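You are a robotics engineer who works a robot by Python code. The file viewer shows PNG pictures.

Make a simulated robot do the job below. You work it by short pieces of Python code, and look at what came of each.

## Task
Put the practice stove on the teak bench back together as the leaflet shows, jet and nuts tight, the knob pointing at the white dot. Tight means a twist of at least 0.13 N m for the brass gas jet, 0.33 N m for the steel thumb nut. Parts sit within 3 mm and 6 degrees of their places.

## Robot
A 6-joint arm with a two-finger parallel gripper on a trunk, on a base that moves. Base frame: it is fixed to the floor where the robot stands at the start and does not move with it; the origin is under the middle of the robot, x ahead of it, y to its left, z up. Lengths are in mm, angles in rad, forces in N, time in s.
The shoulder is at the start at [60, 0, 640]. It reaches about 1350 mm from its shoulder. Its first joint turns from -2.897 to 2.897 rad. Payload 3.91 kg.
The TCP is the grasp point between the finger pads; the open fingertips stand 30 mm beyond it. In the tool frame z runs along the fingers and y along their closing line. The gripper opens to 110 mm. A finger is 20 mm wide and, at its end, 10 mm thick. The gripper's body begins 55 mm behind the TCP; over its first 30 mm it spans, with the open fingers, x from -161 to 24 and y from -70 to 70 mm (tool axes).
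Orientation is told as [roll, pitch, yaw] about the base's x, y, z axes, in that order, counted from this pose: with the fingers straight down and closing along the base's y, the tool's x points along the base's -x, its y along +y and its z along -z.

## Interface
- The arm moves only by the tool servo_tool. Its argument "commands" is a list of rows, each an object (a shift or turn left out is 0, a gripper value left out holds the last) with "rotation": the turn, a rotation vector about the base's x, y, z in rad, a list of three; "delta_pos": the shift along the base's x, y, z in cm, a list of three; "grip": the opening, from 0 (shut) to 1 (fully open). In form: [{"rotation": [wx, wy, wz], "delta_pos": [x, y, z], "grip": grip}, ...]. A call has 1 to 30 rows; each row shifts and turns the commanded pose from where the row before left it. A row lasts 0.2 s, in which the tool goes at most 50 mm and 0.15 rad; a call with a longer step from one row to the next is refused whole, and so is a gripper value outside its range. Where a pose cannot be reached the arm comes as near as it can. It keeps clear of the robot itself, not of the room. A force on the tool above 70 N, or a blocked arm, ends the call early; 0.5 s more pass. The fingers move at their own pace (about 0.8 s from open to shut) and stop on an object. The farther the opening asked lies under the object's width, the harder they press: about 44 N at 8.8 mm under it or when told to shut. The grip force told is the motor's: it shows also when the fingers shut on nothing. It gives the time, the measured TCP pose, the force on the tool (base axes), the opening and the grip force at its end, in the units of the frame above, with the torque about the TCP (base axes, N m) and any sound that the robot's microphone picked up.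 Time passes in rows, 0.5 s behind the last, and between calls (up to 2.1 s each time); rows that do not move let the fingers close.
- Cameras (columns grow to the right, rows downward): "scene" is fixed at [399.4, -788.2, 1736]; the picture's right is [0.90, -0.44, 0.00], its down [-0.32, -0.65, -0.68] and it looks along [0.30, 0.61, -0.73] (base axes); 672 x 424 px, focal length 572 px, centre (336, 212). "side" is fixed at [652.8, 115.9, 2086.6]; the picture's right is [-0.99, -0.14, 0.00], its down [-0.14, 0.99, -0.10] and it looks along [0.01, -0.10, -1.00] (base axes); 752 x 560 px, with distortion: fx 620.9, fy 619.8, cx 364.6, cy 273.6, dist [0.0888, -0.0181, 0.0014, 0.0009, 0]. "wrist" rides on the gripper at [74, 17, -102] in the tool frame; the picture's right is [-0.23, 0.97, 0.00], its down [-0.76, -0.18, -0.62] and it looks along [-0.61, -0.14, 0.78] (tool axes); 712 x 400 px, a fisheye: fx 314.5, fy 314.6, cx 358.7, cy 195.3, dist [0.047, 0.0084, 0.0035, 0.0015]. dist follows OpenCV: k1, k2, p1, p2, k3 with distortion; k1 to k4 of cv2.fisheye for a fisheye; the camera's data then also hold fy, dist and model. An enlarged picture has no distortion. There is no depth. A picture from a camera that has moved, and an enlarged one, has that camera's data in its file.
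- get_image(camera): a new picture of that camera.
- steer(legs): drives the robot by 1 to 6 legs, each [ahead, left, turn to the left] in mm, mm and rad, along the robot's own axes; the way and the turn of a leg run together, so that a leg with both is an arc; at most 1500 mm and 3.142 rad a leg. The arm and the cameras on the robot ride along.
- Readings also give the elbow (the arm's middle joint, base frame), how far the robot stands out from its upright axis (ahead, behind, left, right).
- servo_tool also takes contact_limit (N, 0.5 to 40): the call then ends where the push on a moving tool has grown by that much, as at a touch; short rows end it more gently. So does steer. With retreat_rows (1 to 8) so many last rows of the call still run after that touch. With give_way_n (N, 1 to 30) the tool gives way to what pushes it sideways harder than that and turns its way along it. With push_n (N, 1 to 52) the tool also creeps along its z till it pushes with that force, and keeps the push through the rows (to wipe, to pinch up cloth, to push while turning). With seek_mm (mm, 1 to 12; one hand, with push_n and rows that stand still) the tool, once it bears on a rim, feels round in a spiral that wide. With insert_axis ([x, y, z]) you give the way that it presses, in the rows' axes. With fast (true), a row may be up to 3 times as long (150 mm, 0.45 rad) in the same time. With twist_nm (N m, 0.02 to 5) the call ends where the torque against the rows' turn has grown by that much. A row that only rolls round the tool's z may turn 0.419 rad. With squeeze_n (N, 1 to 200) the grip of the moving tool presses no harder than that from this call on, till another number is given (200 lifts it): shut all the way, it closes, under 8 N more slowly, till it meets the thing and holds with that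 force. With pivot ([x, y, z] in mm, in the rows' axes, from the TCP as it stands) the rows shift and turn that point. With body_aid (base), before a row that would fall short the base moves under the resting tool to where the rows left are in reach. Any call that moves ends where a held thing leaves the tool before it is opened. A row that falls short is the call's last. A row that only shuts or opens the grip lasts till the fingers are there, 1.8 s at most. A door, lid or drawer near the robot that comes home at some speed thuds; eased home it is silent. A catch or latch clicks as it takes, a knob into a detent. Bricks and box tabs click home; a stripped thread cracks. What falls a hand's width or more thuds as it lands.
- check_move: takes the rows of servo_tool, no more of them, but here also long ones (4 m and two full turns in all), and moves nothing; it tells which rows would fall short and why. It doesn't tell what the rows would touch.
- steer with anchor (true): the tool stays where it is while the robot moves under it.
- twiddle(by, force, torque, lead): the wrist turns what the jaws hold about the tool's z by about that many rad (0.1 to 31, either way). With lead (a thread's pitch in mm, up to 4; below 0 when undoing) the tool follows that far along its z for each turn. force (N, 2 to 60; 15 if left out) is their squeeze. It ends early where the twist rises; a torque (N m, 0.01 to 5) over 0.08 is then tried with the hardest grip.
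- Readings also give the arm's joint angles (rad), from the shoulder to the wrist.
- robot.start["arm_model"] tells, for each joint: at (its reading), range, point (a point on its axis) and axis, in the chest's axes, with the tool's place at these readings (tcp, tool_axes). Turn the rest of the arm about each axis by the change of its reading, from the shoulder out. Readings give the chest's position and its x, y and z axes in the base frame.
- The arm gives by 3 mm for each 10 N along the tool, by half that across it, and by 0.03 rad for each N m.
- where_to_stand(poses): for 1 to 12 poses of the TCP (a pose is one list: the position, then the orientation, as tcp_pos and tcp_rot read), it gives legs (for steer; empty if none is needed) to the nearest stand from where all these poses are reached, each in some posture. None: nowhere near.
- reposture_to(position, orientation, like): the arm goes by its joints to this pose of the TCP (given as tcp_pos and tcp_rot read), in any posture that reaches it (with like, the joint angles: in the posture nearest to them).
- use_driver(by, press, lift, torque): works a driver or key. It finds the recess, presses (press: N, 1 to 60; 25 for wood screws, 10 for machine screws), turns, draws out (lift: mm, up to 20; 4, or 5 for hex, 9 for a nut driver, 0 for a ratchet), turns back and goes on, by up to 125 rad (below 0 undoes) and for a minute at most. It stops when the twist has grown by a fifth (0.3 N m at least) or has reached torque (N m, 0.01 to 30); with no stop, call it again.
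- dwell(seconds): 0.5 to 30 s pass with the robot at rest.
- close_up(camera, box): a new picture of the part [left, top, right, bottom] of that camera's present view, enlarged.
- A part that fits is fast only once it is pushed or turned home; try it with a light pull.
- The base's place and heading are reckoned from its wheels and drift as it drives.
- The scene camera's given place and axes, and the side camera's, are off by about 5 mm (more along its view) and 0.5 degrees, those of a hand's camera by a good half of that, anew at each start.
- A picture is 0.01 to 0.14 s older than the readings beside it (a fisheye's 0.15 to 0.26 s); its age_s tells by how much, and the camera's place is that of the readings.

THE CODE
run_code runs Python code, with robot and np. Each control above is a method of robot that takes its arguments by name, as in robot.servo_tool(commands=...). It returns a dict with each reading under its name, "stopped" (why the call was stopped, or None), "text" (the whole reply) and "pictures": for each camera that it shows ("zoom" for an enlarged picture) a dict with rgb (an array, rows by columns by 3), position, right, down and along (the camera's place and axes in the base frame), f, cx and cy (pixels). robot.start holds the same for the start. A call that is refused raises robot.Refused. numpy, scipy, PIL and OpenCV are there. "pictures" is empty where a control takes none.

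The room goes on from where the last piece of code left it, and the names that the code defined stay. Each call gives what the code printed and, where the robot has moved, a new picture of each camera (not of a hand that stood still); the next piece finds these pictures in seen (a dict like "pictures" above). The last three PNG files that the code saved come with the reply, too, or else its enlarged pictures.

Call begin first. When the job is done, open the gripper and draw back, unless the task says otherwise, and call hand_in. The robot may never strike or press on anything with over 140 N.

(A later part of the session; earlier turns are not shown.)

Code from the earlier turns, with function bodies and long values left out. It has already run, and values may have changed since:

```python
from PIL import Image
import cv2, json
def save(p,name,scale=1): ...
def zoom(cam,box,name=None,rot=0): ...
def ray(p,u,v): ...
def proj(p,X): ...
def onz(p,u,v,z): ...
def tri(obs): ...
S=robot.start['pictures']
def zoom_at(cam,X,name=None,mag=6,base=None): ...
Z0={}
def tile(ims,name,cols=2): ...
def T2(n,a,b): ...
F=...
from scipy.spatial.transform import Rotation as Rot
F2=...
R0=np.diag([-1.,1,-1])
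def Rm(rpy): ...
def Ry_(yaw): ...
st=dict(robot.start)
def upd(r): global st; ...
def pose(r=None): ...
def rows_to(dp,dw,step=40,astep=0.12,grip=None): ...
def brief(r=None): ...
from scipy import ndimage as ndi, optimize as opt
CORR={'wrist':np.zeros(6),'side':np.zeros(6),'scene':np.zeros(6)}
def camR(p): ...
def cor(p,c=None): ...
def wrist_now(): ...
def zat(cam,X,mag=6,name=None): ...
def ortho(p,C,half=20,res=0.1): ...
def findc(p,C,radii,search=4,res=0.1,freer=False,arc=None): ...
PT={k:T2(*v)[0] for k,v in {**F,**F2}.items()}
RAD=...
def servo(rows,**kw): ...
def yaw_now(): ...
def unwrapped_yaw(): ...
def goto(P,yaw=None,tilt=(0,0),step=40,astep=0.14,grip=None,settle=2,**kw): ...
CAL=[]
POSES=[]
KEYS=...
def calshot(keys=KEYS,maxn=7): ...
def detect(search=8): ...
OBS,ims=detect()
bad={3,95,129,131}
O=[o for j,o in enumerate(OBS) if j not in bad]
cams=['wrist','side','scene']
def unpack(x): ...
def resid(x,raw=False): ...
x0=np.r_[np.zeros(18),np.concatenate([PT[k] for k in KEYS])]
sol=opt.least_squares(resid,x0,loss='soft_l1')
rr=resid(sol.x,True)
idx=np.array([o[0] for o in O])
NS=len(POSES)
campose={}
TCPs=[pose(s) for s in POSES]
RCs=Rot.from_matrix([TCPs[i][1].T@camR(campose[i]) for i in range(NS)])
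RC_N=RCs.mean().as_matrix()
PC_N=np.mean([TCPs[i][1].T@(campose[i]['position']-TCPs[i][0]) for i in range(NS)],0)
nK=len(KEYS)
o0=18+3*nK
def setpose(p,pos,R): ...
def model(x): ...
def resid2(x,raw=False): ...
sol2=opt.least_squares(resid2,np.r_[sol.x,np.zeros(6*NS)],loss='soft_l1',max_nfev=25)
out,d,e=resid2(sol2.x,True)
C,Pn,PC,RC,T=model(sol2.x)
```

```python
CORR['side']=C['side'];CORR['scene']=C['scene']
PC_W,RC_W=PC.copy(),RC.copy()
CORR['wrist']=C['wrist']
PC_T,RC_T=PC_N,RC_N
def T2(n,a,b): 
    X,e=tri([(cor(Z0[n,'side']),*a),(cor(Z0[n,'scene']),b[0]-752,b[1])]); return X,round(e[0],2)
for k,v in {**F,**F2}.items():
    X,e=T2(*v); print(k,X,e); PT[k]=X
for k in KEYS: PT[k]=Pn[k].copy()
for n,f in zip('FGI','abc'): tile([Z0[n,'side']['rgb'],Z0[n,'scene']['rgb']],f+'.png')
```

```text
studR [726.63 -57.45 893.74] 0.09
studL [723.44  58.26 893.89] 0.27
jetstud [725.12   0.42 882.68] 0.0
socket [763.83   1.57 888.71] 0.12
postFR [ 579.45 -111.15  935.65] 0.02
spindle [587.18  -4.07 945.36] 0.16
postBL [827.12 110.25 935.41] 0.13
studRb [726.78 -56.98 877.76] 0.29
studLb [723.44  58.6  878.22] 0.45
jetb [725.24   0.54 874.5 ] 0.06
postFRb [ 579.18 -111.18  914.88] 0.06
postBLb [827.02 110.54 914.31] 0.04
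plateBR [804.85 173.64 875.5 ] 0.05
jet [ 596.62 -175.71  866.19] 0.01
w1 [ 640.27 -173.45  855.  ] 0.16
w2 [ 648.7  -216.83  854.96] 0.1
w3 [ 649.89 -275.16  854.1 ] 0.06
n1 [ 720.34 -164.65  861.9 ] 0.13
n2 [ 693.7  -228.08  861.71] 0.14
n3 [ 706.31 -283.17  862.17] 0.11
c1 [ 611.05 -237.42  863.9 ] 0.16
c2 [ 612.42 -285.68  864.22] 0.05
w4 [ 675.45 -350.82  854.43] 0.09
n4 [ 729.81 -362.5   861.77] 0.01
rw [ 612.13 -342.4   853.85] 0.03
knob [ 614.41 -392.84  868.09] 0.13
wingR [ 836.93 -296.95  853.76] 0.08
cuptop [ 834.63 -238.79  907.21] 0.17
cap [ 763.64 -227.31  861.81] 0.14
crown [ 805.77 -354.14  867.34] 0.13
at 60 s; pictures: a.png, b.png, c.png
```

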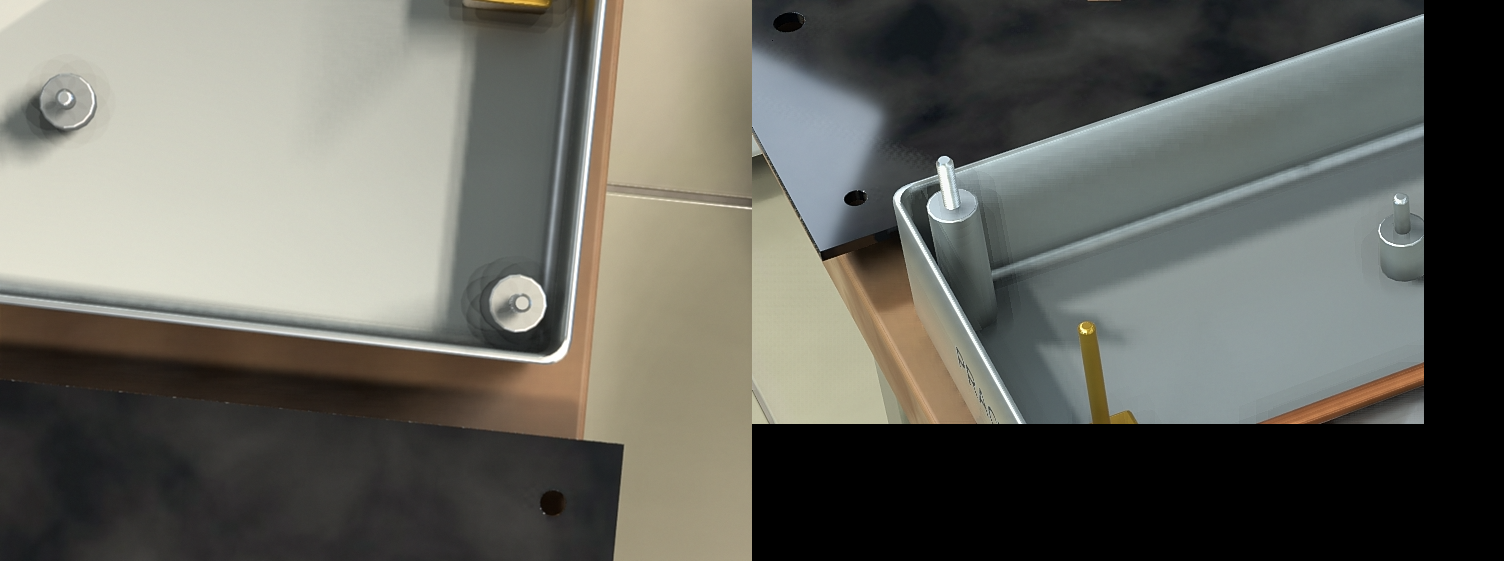

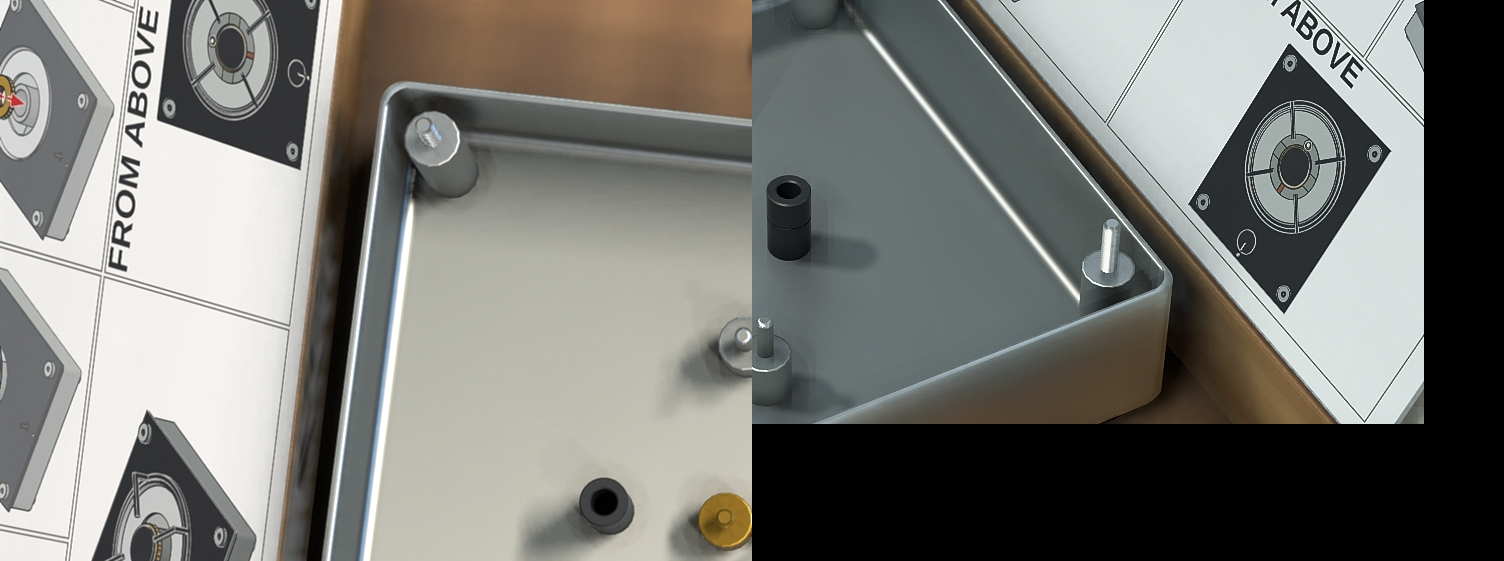

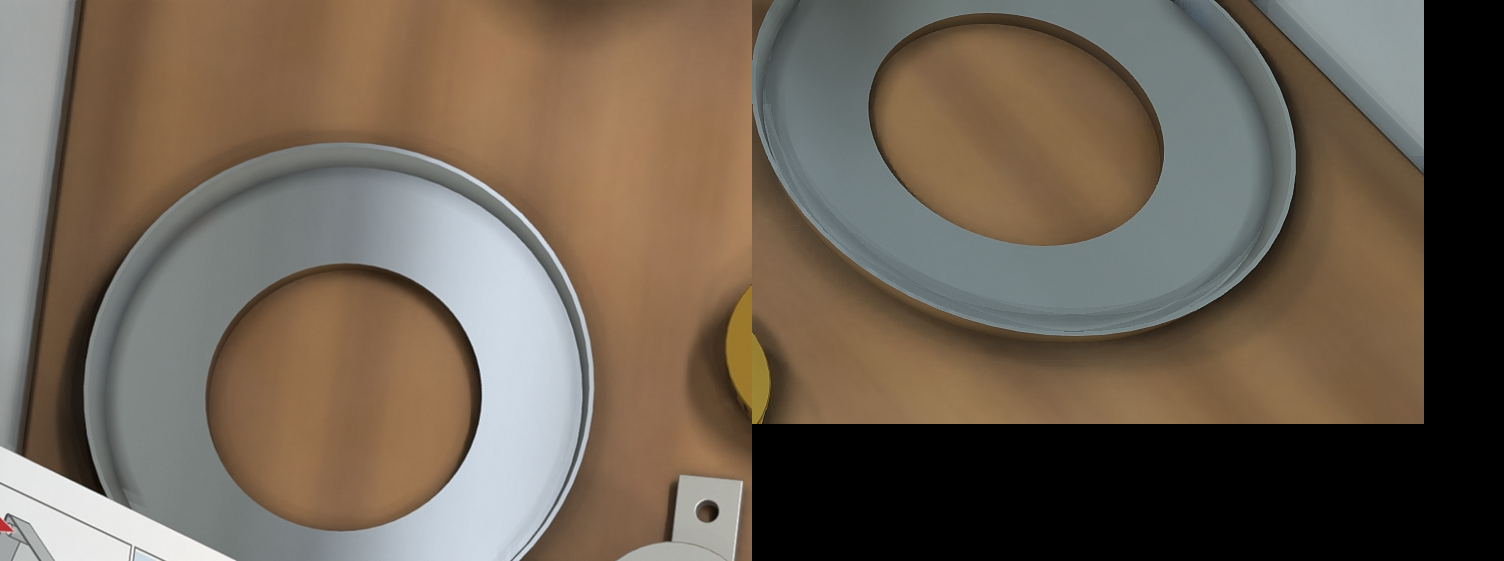

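```python
for n,f in zip('JKL','abc'): tile([Z0[n,'side']['rgb'],Z0[n,'scene']['rgb']],f+'.png')
```

```text
at 60 s; pictures: a.png, b.png, c.png
```

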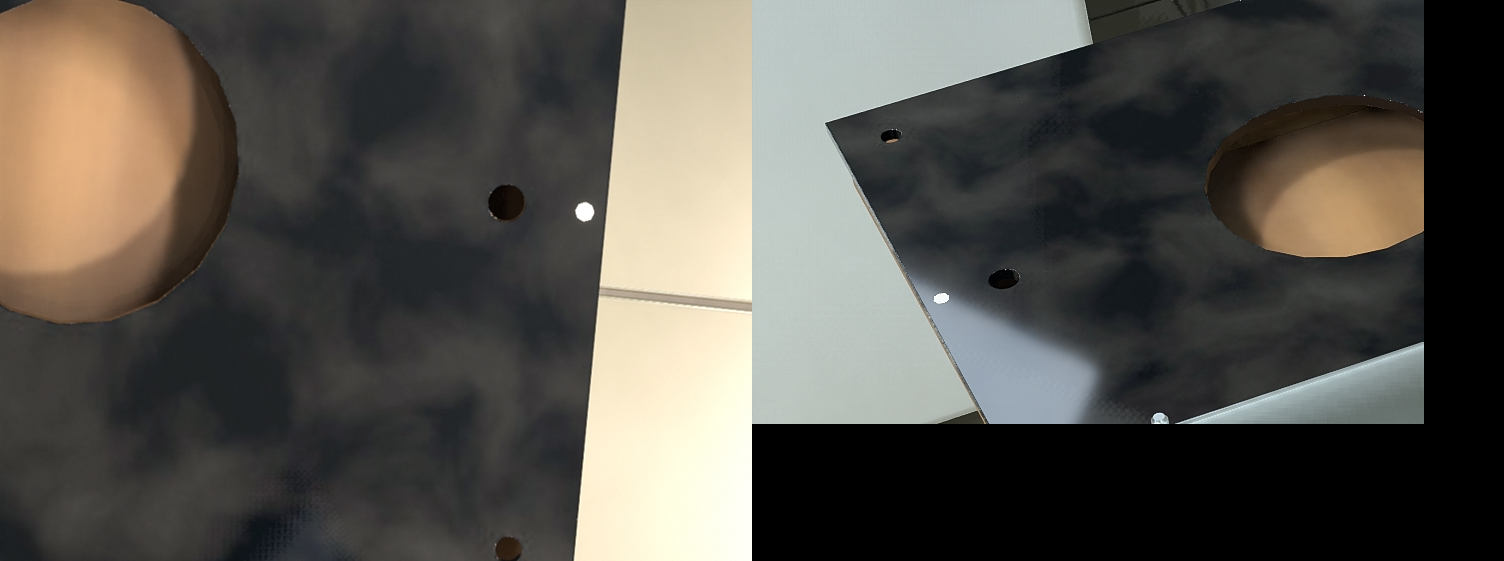

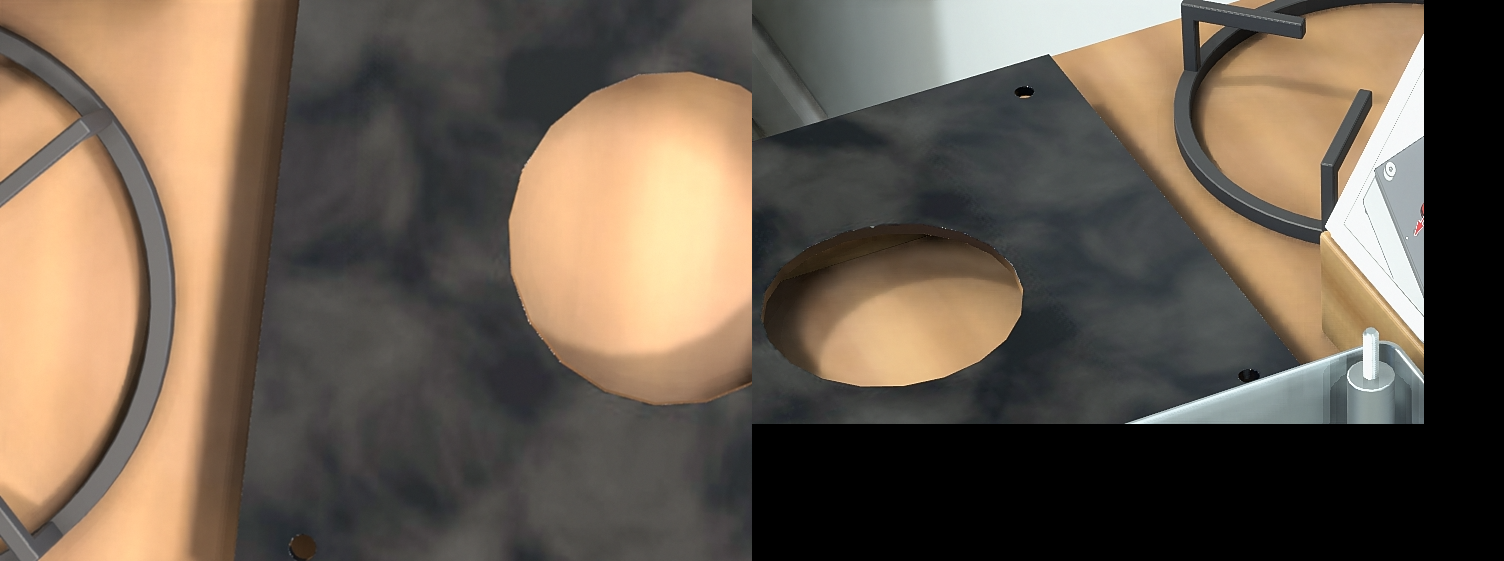

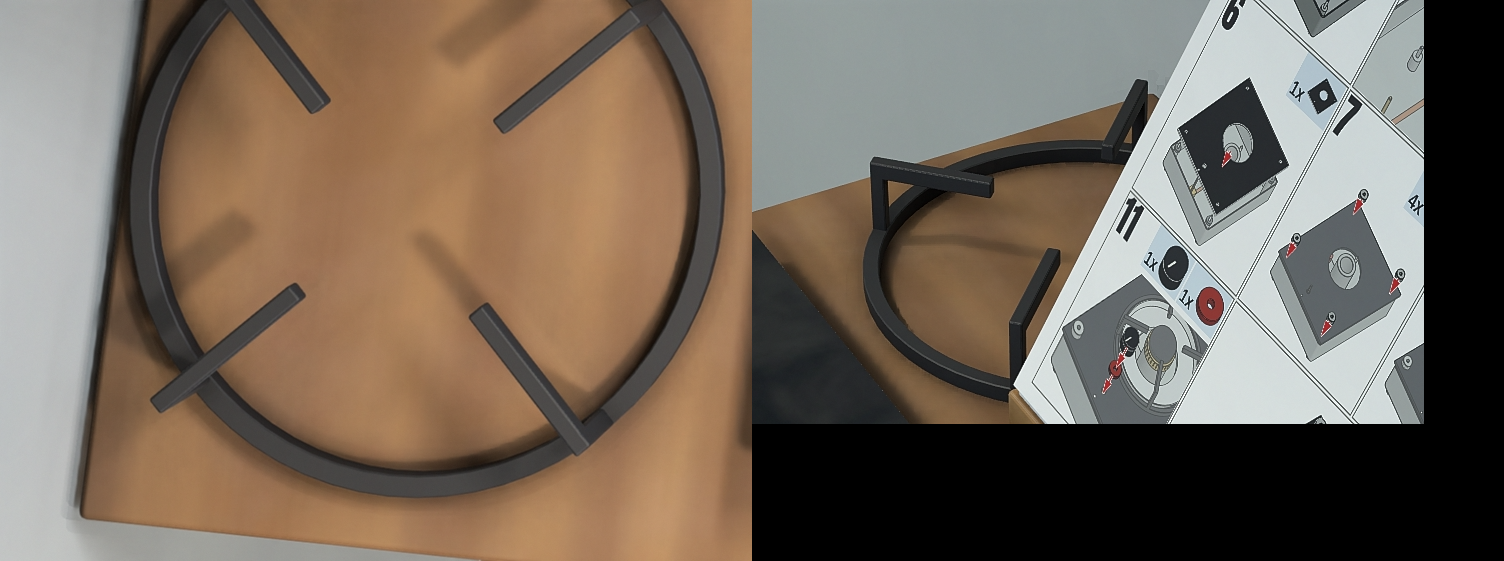

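```python
F3={'postFL':('F',(520,302),(945,161)),'postFLb':('F',(518,303),(952,205)),'postBR':('G',(424,124),(1112,225)),'postBRb':('G',(433,138),(1109,269)),'plateFR':('F',(552,503),(855,198)),'plateFL':('J',(508,549),(891,135)),'plateK':('J',(506,202),(1004,279)),'dot':('J',(585,211),(941,298)),'plateBL':('K',(302,547),(1024,92)),'plateCFR':('F',(624,444),(822,253)),
'g1':('L',(479,311),(990,181)),'g1o':('L',(583,450),(874,161)),'g2':('L',(499,126),(1054,253)),'g3':('L',(299,288),(1109,150)),'g3o':('L',(155,405),(1143,83)),'tubFR':('E',(570,118),(985,352))}
for k,v in F3.items():
    X,e=T2(*v); print(k,X,e); PT[k]=X
def circ2(pa,pb,C,radii,search=4,res=0.15):
    C=np.array(C,float); ims=[]
    for it in range(2):
        obs=[];ims=[]
        for p in (pa,pb):
            c=cor(p); X,rs,ov,s=findc(c,C,radii,search=search,res=res,freer=True); obs.append((c,*proj(c,X))); ims.append(cv2.resize(ov,(300,300),interpolation=cv2.INTER_AREA)); 
            if p is pa: r0=rs
        C,e=tri(obs); radii=list(r0); search=2
    return C,r0,e[0],ims
ims=[]
for nm,n,Cg,rad in [('trayhole','I',[963,-358,853],[46]),('trayrim','I',[963,-358,862],[85]),('platehole','K',[697,277,875],[51])]:
    pa=zat('side',Cg,mag=5); pb=zat('scene',Cg,mag=5) if n=='I' else Z0['K','scene']
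    if n=='K': pa=zat('side',Cg,mag=6)
    X,rs,e,im=circ2(pa,pb,Cg,rad,search=8,res=0.3); print(nm,X,rs,e); PT[nm]=X; ims+=im
tile(ims,'a.png',4)
pa=zat('side',[745,-415,890]);pb=zat('scene',[745,-415,890]); tile([pa['rgb'],pb['rgb']],'b.png'); IGa,IGb=pa,pb
```

```text
postFL [573.46 102.77 935.48] 0.08
postFLb [572.84 102.89 914.86] 0.08
postBR [ 833.15 -103.94  935.38] 0.17
postBRb [ 833.19 -103.94  914.45] 0.08
plateFR [550.76 164.25 875.84] 0.13
plateFL [542.94 378.02 876.28] 0.13
plateK [557.94 271.3  875.95] 0.02
dot [532.75 270.48 876.35] 0.09
plateBL [796.93 387.84 875.36] 0.09
plateCFR [530.83 142.3  875.19] 0.41
g1 [916.45 363.43 890.37] 0.08
g1o [877.85 400.98 889.12] 0.41
g2 [919.97 306.76 887.85] 0.12
g3 [974.23 364.67 888.64] 0.36
g3o [1012.63  406.67  887.91] 0.05
tubFR [ 564.17 -126.61  915.42] 0.14
trayhole [ 959.29 -359.23  862.07] [45.89] 0.7215212236678172
trayrim [ 971.21 -359.69  846.82] [85.12] 0.019501942968236912
platehole [695.94 276.8  875.46] [51.59] 0.035290065146017895
at 60 s; pictures: a.png, b.png
```

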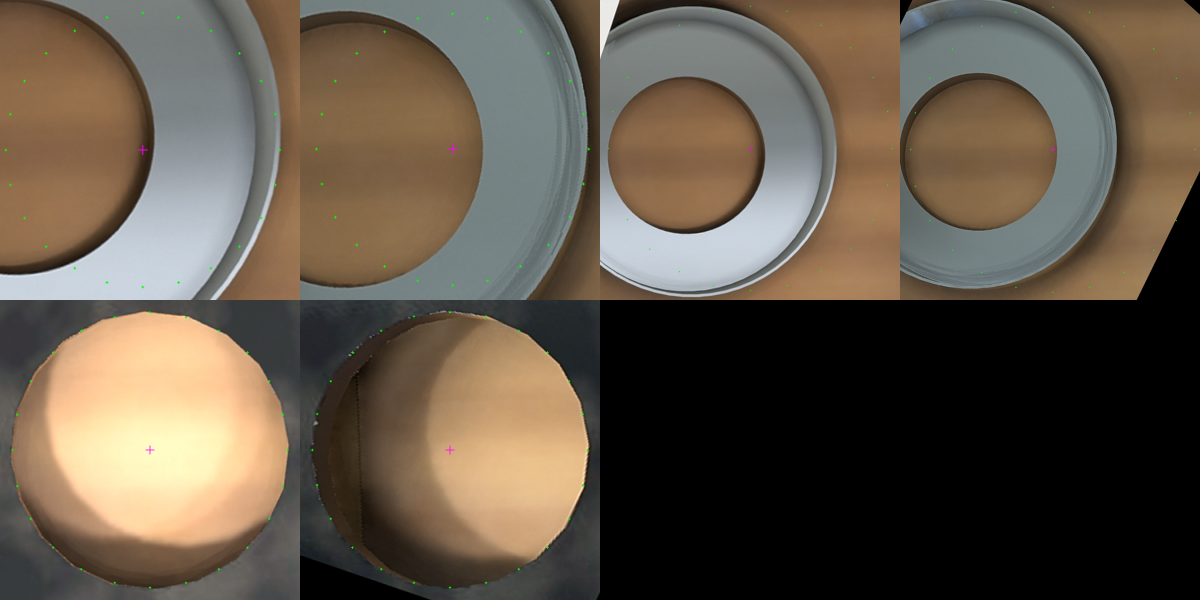

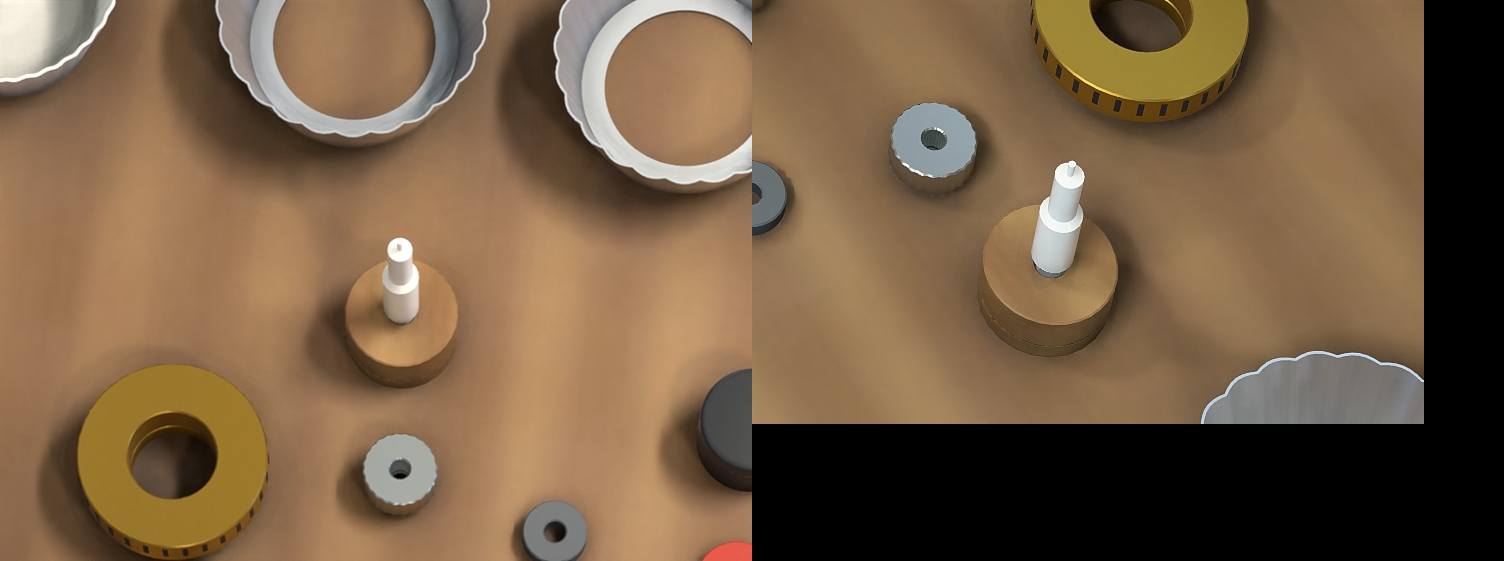

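```python
for nm,Cg,rad in [('trayhole',[967,-317,853],[46]),('trayrim',[967,-317,862],[85])]:
    pa=zat('side',Cg,mag=5); pb=zat('scene',Cg,mag=4)
    X,rs,e,im=circ2(pa,pb,Cg,rad,search=8,res=0.3); print(nm,X,rs,e); PT[nm]=X
for nm,a,b in [('igtip',(399,243),(1072,163)),('igtop',(400,249),(1069,176)),('igsh',(401,276),(1062,212)),('holder',(402,312),(1051,264))]:
    X,e=tri([(cor(IGa),*a),(cor(IGb),b[0]-752,b[1])]); PT[nm]=X; print(nm,X,e)
for k,n in [('postFLb','F'),('postBRb','G'),('jetb','D')]:
    RAD.setdefault(k,[8.82]); X,rs,e,im=circ2(Z0[n,'side'],Z0[n,'scene'],PT[k],RAD[k]); print(k,X,rs,e); PT[k]=X
def wcam(p,T): return setpose(p,T[0]+T[1]@PC_W,T[1]@RC_W)
def reading_pose(p):
    P,R=pose(); Rc=camR(p)@RC_N.T; Pc=p['position']-Rc@PC_N
    return (P+Pc)/2,Rot.from_matrix([R,Rc,Rc]).mean().as_matrix()
def wz(X,mag=6,T=None):
    T=T or pose(); base=wcam(S['wrist'],T); u,v=proj(base,X); w=min(712/mag/2,199)
    u=min(max(u,w),712-w); v=min(max(v,w),400-w)
    p=zoom('wrist',[int(round(u-w)),int(round(v-w)),int(round(u+w)),int(round(v+w))]); p['cam']='wrist'; return p
def tool_hidden(X,T,rad=0,held=0):
    # is the line of sight from wrist camera to X blocked by fingers/body?
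    x=T[1].T@(X-T[0]); w=st['width']/2
    s=np.linspace(0.02,1,150)[:,None]; L=PC_W+(x-PC_W)*s; m=rad*s[:,0]+1
    fing=(abs(L[:,0])<10+m)&(abs(L[:,1])>w-m-(w if held else 0))&(abs(L[:,1])<w+16+m)&(L[:,2]<31+m)&(L[:,2]>-60)
    body=(abs(L[:,0])<25+m)&(abs(L[:,1])<75+m)&(L[:,2]<-53+m)
    return bool((fing|body).any())
ACTIVE=set(KEYS)|{'postFLb','postBRb','jetb'}
def visible(T=None,held=0,keys=None):
    T=T or pose(); c=wcam(S['wrist'],T); out=[]
    for k in (keys or ACTIVE):
        uv=proj(c,PT[k]); v=PT[k]-c['position']; d=np.linalg.norm(v); m=max(RAD[k])/d*314+6
        if 45+m<uv[0]<670-m and m<uv[1]<330 and -v[2]/d>0.45 and not tool_hidden(PT[k],T,max(RAD[k]),held): out.append((d,k))
    return [k for d,k in sorted(out)]
LASTIMS=[]
def locate(keys=None,n=4,held=0,verbose=True,search=3):
    global TRUE,LASTIMS
    keys=keys or visible(held=held)[:n]
    obs=[];LASTIMS=[];T0=None
    for k in keys:
        d=np.linalg.norm(PT[k]-wrist_now()['position'])
        p=wz(PT[k],mag=min(6,max(1.8,712/(2.6*(max(RAD[k])+4)/d*314))))
        T0=T0 or reading_pose(p); c=wcam(p,T0)
        X,rs,ov,s=findc(c,PT[k],RAD[k],search=search,res=0.1 if max(RAD[k])<16 else 0.2); obs.append((k,p,proj(c,X))); LASTIMS.append(cv2.resize(ov,(200,200),interpolation=cv2.INTER_AREA))
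    def TT(x): return T0[0]+x[:3],Rot.from_rotvec(x[3:]/1000).as_matrix()@T0[1]
    def res(x):
        o=[]
        for k,p,uv in obs:
            c=wcam(p,TT(x)); o+=list((proj(c,PT[k])-uv)*np.dot(PT[k]-c['position'],c['along'])/p['f']/0.08)
        return np.r_[o,x[:3]/0.5,x[3:]/1.0]
    s=opt.least_squares(res,np.zeros(6),loss='soft_l1'); TRUE=TT(s.x); e=np.abs(res(s.x)[:-6]).max()*0.08
    if verbose: print('locate',keys,'P',TRUE[0],'rpy(mrad)',1000*Rot.from_matrix(TRUE[1]@R0.T).as_euler('xyz'),'d',s.x[:3],'maxres %.2f'%e)
    return TRUE
def rel(dp=(0,0,0),dw=(0,0,0),step=40,astep=0.14,settle=3,grip=None,**kw):
    rows=rows_to(np.array(dp,float),np.array(dw,float),step,astep,grip)+[{} for _ in range(settle)]
    while rows:
        r=servo(rows[:30],**kw); rows=rows[30:]
        if r['stopped']: break
    return r
goto([690,-100,1040],0); goto([620,-190,1000],0); goto([620,-200,930],0,grip=0.4); upd(robot.dwell(seconds=0.5))
locate()
for d in [(0,0,0),(0.3,0,0),(0.3,0,0),(0.3,0,0),(-0.3,0,0),(-0.3,0,0),(0,0.5,0),(0,0.5,0),(0,-1,0),(0,0,-1)]:
    rel(d); print(d,end=' '); locate(n=3)
tile(LASTIMS,'a.png',4)
```

```text
trayhole [ 965.19 -318.84  854.15] [46.89] 0.06784627996775597
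trayrim [ 965.78 -318.78  862.14] [85.27] 0.43221864607241106
igtip [ 736.94 -413.77  920.53] [0.01246352855228136, 0.012463528552558409]
igtop [ 736.6  -414.3   914.91] [0.17912370682117082, 0.17912370682139833]
igsh [ 736.71 -414.13  895.43] [0.1125893434708618, 0.11258934347101412]
holder [ 736.69 -414.29  867.17] [0.12300949660241538, 0.12300949660218932]
postFLb [572.88 102.99 914.5 ] [8.87] 0.10242316711651897
postBRb [ 833.24 -103.58  914.55] [8.82] 0.03505692751429049
jetb [725.52   0.32 874.82] [8.52] 0.02214045304627224
locate ['postFRb', 'w2', 'rw', 'w4'] P [ 619.63 -199.77  931.12] rpy(mrad) [ 3.06  1.57 -0.55] d [ 0.03  0.45 -0.31] maxres 0.04
(0, 0, 0) locate ['postFRb', 'w2', 'rw'] P [ 619.66 -199.72  931.16] rpy(mrad) [ 3.08  1.71 -0.56] d [ 0.06  0.45 -0.27] maxres 0.03
(0.3, 0, 0) locate ['postFRb', 'w2', 'rw'] P [ 619.67 -199.72  931.17] rpy(mrad) [ 3.12  1.77 -0.59] d [ 0.06  0.45 -0.26] maxres 0.03
(0.3, 0, 0) locate ['postFRb', 'w2', 'n2'] P [ 620.65 -200.29  930.82] rpy(mrad) [ 2.    2.82 -0.33] d [ 0.52 -0.23 -0.98] maxres 0.03
(0.3, 0, 0) locate ['postFRb', 'w2', 'n2'] P [ 620.23 -199.14  930.47] rpy(mrad) [1.6  2.68 0.24] d [ 0.01 -0.2  -0.24] maxres 0.06
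(-0.3, 0, 0) locate ['postFRb', 'w2', 'n2'] P [ 620.23 -199.16  930.47] rpy(mrad) [1.6  2.68 0.23] d [ 0.01 -0.22 -0.24] maxres 0.06
(-0.3, 0, 0) locate ['postFRb', 'w2', 'n2'] P [ 620.24 -199.14  930.47] rpy(mrad) [1.6  2.69 0.24] d [ 0.02 -0.2  -0.24] maxres 0.06
(0, 0.5, 0) locate ['postFRb', 'w2', 'n2'] P [ 620.23 -199.15  930.48] rpy(mrad) [1.61 2.72 0.23] d [ 0.01 -0.21 -0.23] maxres 0.07
(0, 0.5, 0) locate ['postFRb', 'w2', 'n2'] P [ 620.24 -199.16  930.47] rpy(mrad) [1.6  2.68 0.22] d [ 0.01 -0.22 -0.25] maxres 0.06
(0, -1, 0) locate ['postFRb', 'w2', 'n2'] P [ 620.26 -199.14  930.5 ] rpy(mrad) [ 1.66  2.91 -0.04] d [ 0.04 -0.2  -0.22] maxres 0.07
(0, 0, -1) locate ['postFRb', 'w2', 'n2'] P [ 620.26 -199.38  930.18] rpy(mrad) [1.6  2.67 0.24] d [-0.01 -0.09 -0.13] maxres 0.05
at 75 s; pictures: scene, wrist, side, a.png
```

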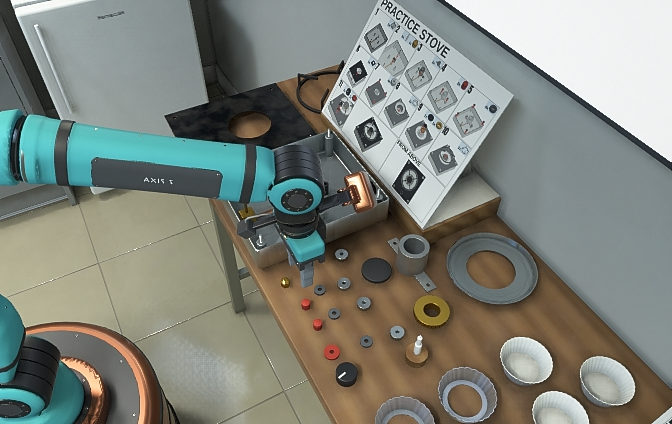

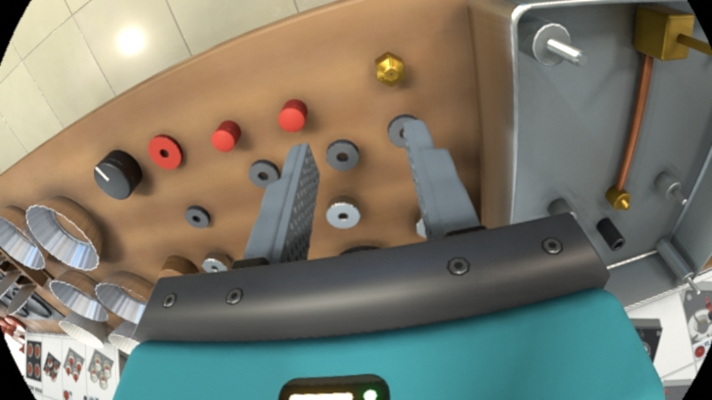

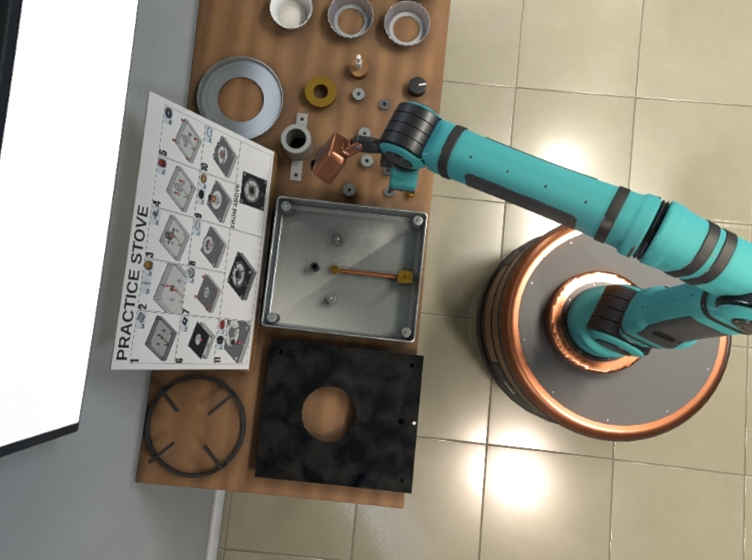

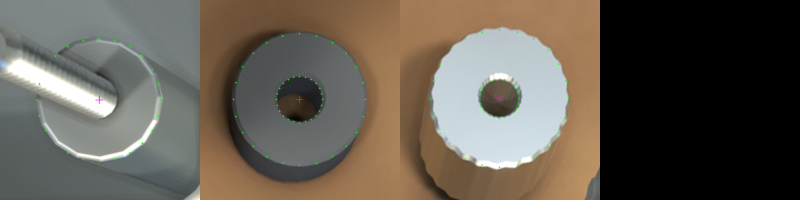

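```python
def hop(d,h=10,**kw):
    d=np.array(d,float)
    rows=rows_to(np.array([d[0],d[1],h]),np.zeros(3))+[{}]+rows_to(np.array([0,0,-h+d[2]]),np.zeros(3),step=h/2+.01)+[{},{},{}]
    return servo(rows,**kw)
K=['postFRb','w2','n2']
for d in [(0,0,0),(0,0,0),(0,0,0),(0.4,0,0),(0,0.4,0),(0,0.4,0),(0,0.4,0),(0,-0.4,0),(0,-0.4,0)]:
    hop(d); print('hop',d,end=' '); locate(K)
for d in [(2,0,0),(2,0,0),(-2,0,0),(-2,0,0),(0,2,0),(0,1,0),(0,1,0),(0,-1,0),(0,-1,0),(0,-2,0)]:
    rel(d); print('rel',d,end=' '); locate(K)
Image.new('RGB',(8,8)).save('x.png')
```

```text
hop (0, 0, 0) locate ['postFRb', 'w2', 'n2'] P [ 620.07 -199.36  930.54] rpy(mrad) [ 1.61  2.83 -0.17] d [ 0.04 -0.32 -0.13] maxres 0.05
hop (0, 0, 0) locate ['postFRb', 'w2', 'n2'] P [ 619.74 -199.66  930.56] rpy(mrad) [ 1.57  1.89 -0.13] d [-0.1   0.12  0.43] maxres 0.11
hop (0, 0, 0) locate ['postFRb', 'w2', 'n2'] P [ 619.95 -199.28  930.28] rpy(mrad) [ 1.55  1.92 -0.03] d [-0.15  0.1   0.45] maxres 0.10
hop (0.4, 0, 0) locate ['postFRb', 'w2', 'n2'] P [ 620.52 -198.9   930.08] rpy(mrad) [2.35 2.86 0.04] d [-0.13  0.31 -0.32] maxres 0.05
hop (0, 0.4, 0) locate ['postFRb', 'w2', 'n2'] P [ 620.76 -199.08  929.87] rpy(mrad) [2.23 2.81 0.02] d [-0.09 -0.17 -0.48] maxres 0.05
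hop (0, 0.4, 0) locate ['postFRb', 'w2', 'n2'] P [ 620.35 -198.38  930.35] rpy(mrad) [1.33 1.47 0.14] d [0.23 0.11 0.54] maxres 0.09
hop (0, 0.4, 0) locate ['postFRb', 'w2', 'n2'] P [ 620.   -197.85  930.54] rpy(mrad) [2.64 1.16 0.05] d [0.91 0.05 0.79] maxres 0.09
hop (0, -0.4, 0) locate ['postFRb', 'w2', 'n2'] P [ 620.   -198.32  930.07] rpy(mrad) [2.64 1.02 0.15] d [1.06 0.08 0.77] maxres 0.09
hop (0, -0.4, 0) locate ['postFRb', 'w2', 'n2'] P [ 620.75 -199.21  930.39] rpy(mrad) [ 1.81  2.11 -0.26] d [ 0.28 -0.19  0.13] maxres 0.08
rel (2, 0, 0) locate ['postFRb', 'w2', 'n2'] P [ 622.19 -198.92  929.75] rpy(mrad) [ 2.03  1.54 -1.06] d [ 0.65 -0.44 -0.42] maxres 0.07
rel (2, 0, 0) locate ['postFRb', 'w2', 'n2'] P [ 624.49 -199.21  929.57] rpy(mrad) [2.85 2.44 0.38] d [ 0.66 -0.39 -0.37] maxres 0.04
rel (-2, 0, 0) locate ['postFRb', 'w2', 'n2'] P [ 622.11 -198.51  930.19] rpy(mrad) [3.62 2.03 0.79] d [ 0.32 -0.58  0.32] maxres 0.05
rel (-2, 0, 0) locate ['postFRb', 'w2', 'n2'] P [ 620.96 -199.2   929.41] rpy(mrad) [1.81 2.2  0.02] d [ 0.17 -0.12 -0.25] maxres 0.05
rel (0, 2, 0) locate ['postFRb', 'w2', 'n2'] P [ 620.42 -196.58  929.99] rpy(mrad) [ 1.78  2.32 -0.2 ] d [ 0.63 -0.22 -0.24] maxres 0.02
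rel (0, 1, 0) locate ['postFRb', 'w2', 'n2'] P [ 620.76 -195.79  929.83] rpy(mrad) [1.17 2.16 0.21] d [-0.22  0.18 -0.06] maxres 0.06
rel (0, 1, 0) locate ['postFRb', 'w2', 'n2'] P [ 620.47 -194.71  929.48] rpy(mrad) [ 2.93  2.11 -0.2 ] d [ 1.28 -0.75 -0.62] maxres 0.06
rel (0, -1, 0) locate ['postFRb', 'w2', 'n2'] P [ 619.85 -195.65  930.17] rpy(mrad) [ 1.82  1.2  -0.22] d [-0.3  -0.61  0.89] maxres 0.12
rel (0, -1, 0) locate ['postFRb', 'w2', 'n2'] P [ 620.69 -197.08  930.21] rpy(mrad) [ 2.44  1.58 -0.63] d [ 1.3   0.26 -0.26] maxres 0.07
rel (0, -2, 0) locate ['postFRb', 'w2', 'n2'] P [ 620.6  -199.19  929.58] rpy(mrad) [ 1.96  2.56 -0.69] d [ 0.25 -0.82 -0.63] maxres 0.05
at 98 s; pictures: scene, wrist, side, x.png
```

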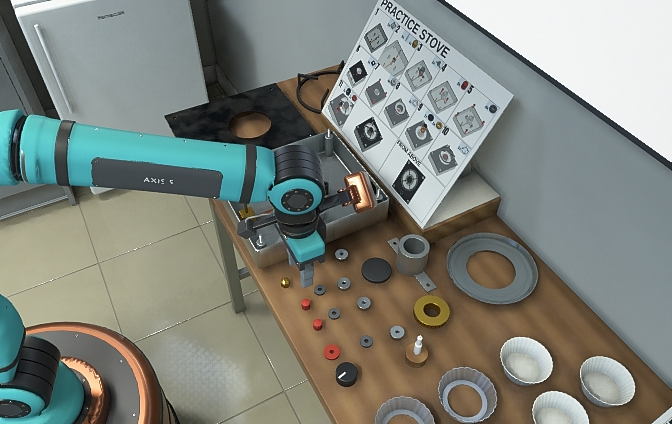

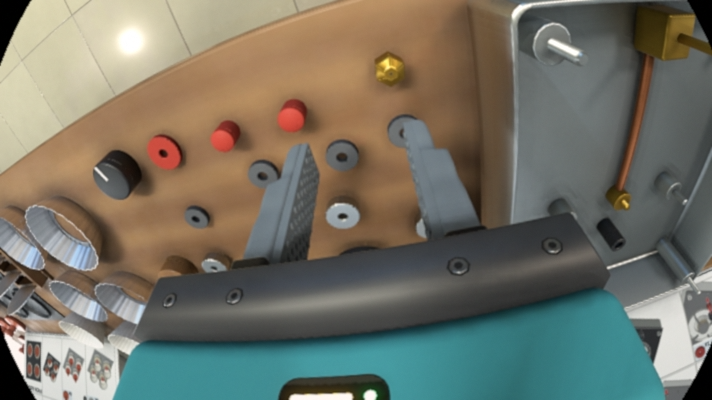

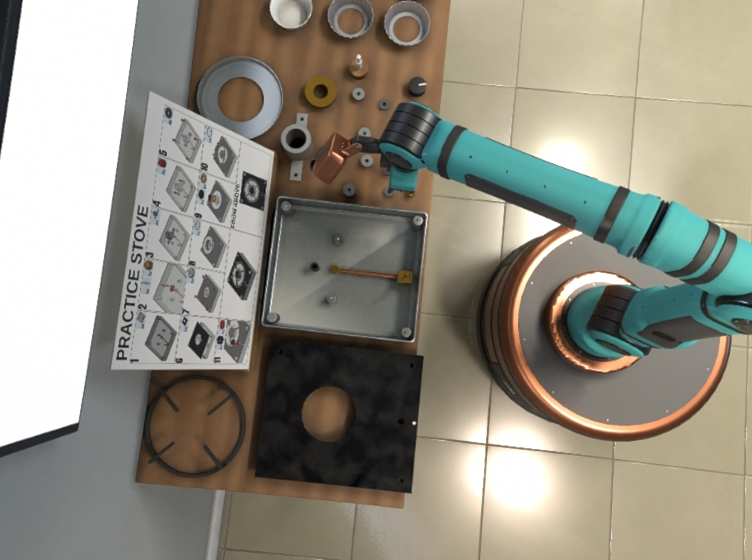

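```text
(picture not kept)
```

```python
T=locate(K); p=wz(PT['jet']); c=wcam(p,T)
im1,n=ortho(c,[PT['jet'][0],PT['jet'][1],860],14,0.05)
im2,n=ortho(cor(Z0['A','side']),[PT['jet'][0],PT['jet'][1],860],14,0.05)
tile([p['rgb'],im1,im2],'a.png',3)
goto([625,-200,930],0,grip=0); rel(settle=5); brief()
goto([615,-204,900],0); T=locate(); 
p=wz(T[0]+T[1]@[0,0,30],mag=6); im=p['rgb'].copy(); c=wcam(p,T)
for q in [(10,0,30),(-10,0,30),(10,10,30),(10,-10,30),(10,0,0),(10,0,15)]:
    u,v=proj(c,T[0]+T[1]@np.array(q,float)); cv2.drawMarker(im,(int(u),int(v)),(255,0,0),cv2.MARKER_CROSS,12,1)
q=zat('scene',T[0]+[0,0,-20]); im2=q['rgb'].copy()
for qq in [(10,-10,30),(-10,-10,30),(10,10,30),(10,0,30)]:
    u,v=proj(cor(q),T[0]+T[1]@np.array(qq,float)); cv2.drawMarker(im2,(int(u),int(v)),(255,0,0),cv2.MARKER_CROSS,12,1)
tile([im,im2],'b.png')
r=rel((0,0,-24),step=1.5,contact_limit=3); brief(); T=locate()
```

```text
locate ['postFRb', 'w2', 'n2'] P [ 620.6  -199.19  929.58] rpy(mrad) [ 1.96  2.56 -0.72] d [ 0.25 -0.82 -0.63] maxres 0.05
t 99.7 p [ 623.7 -198.9  928.5] rot [-0.003, -0.007, 0.0] F [-0.2, -0.1, -0.8] M [-0.04, 0.01, -0.02] w 0.0 gf 34.2 stop None
locate ['postFRb', 'w1', 'w3', 'rw'] P [ 616.01 -205.23  902.58] rpy(mrad) [3.77 1.07 0.3 ] d [ 1.08 -1.05  2.43] maxres 0.22
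STOPPED: stopped in row 17: the force on the tool changed by as much as was asked; the commanded pose now lies on the row's line, as far along as the tool got
t 104.3 p [ 615.2 -205.   879.7] rot [0.003, 0.003, 0.0] F [-0.5, 0.2, 1.5] M [0.0, -0.01, 0.02] w 0.0 gf 34.1 stop stopped in row 17: the force on the tool changed by as much as was asked; the commanded pose now lies on the row's line, as far along as the tool got
locate ['w1', 'rw'] P [ 615.76 -205.1   879.84] rpy(mrad) [ 2.74  1.79 -0.47] d [0.26 0.25 0.3 ] maxres 0.02
at 104 s; pictures: scene, wrist, side, b.png
```

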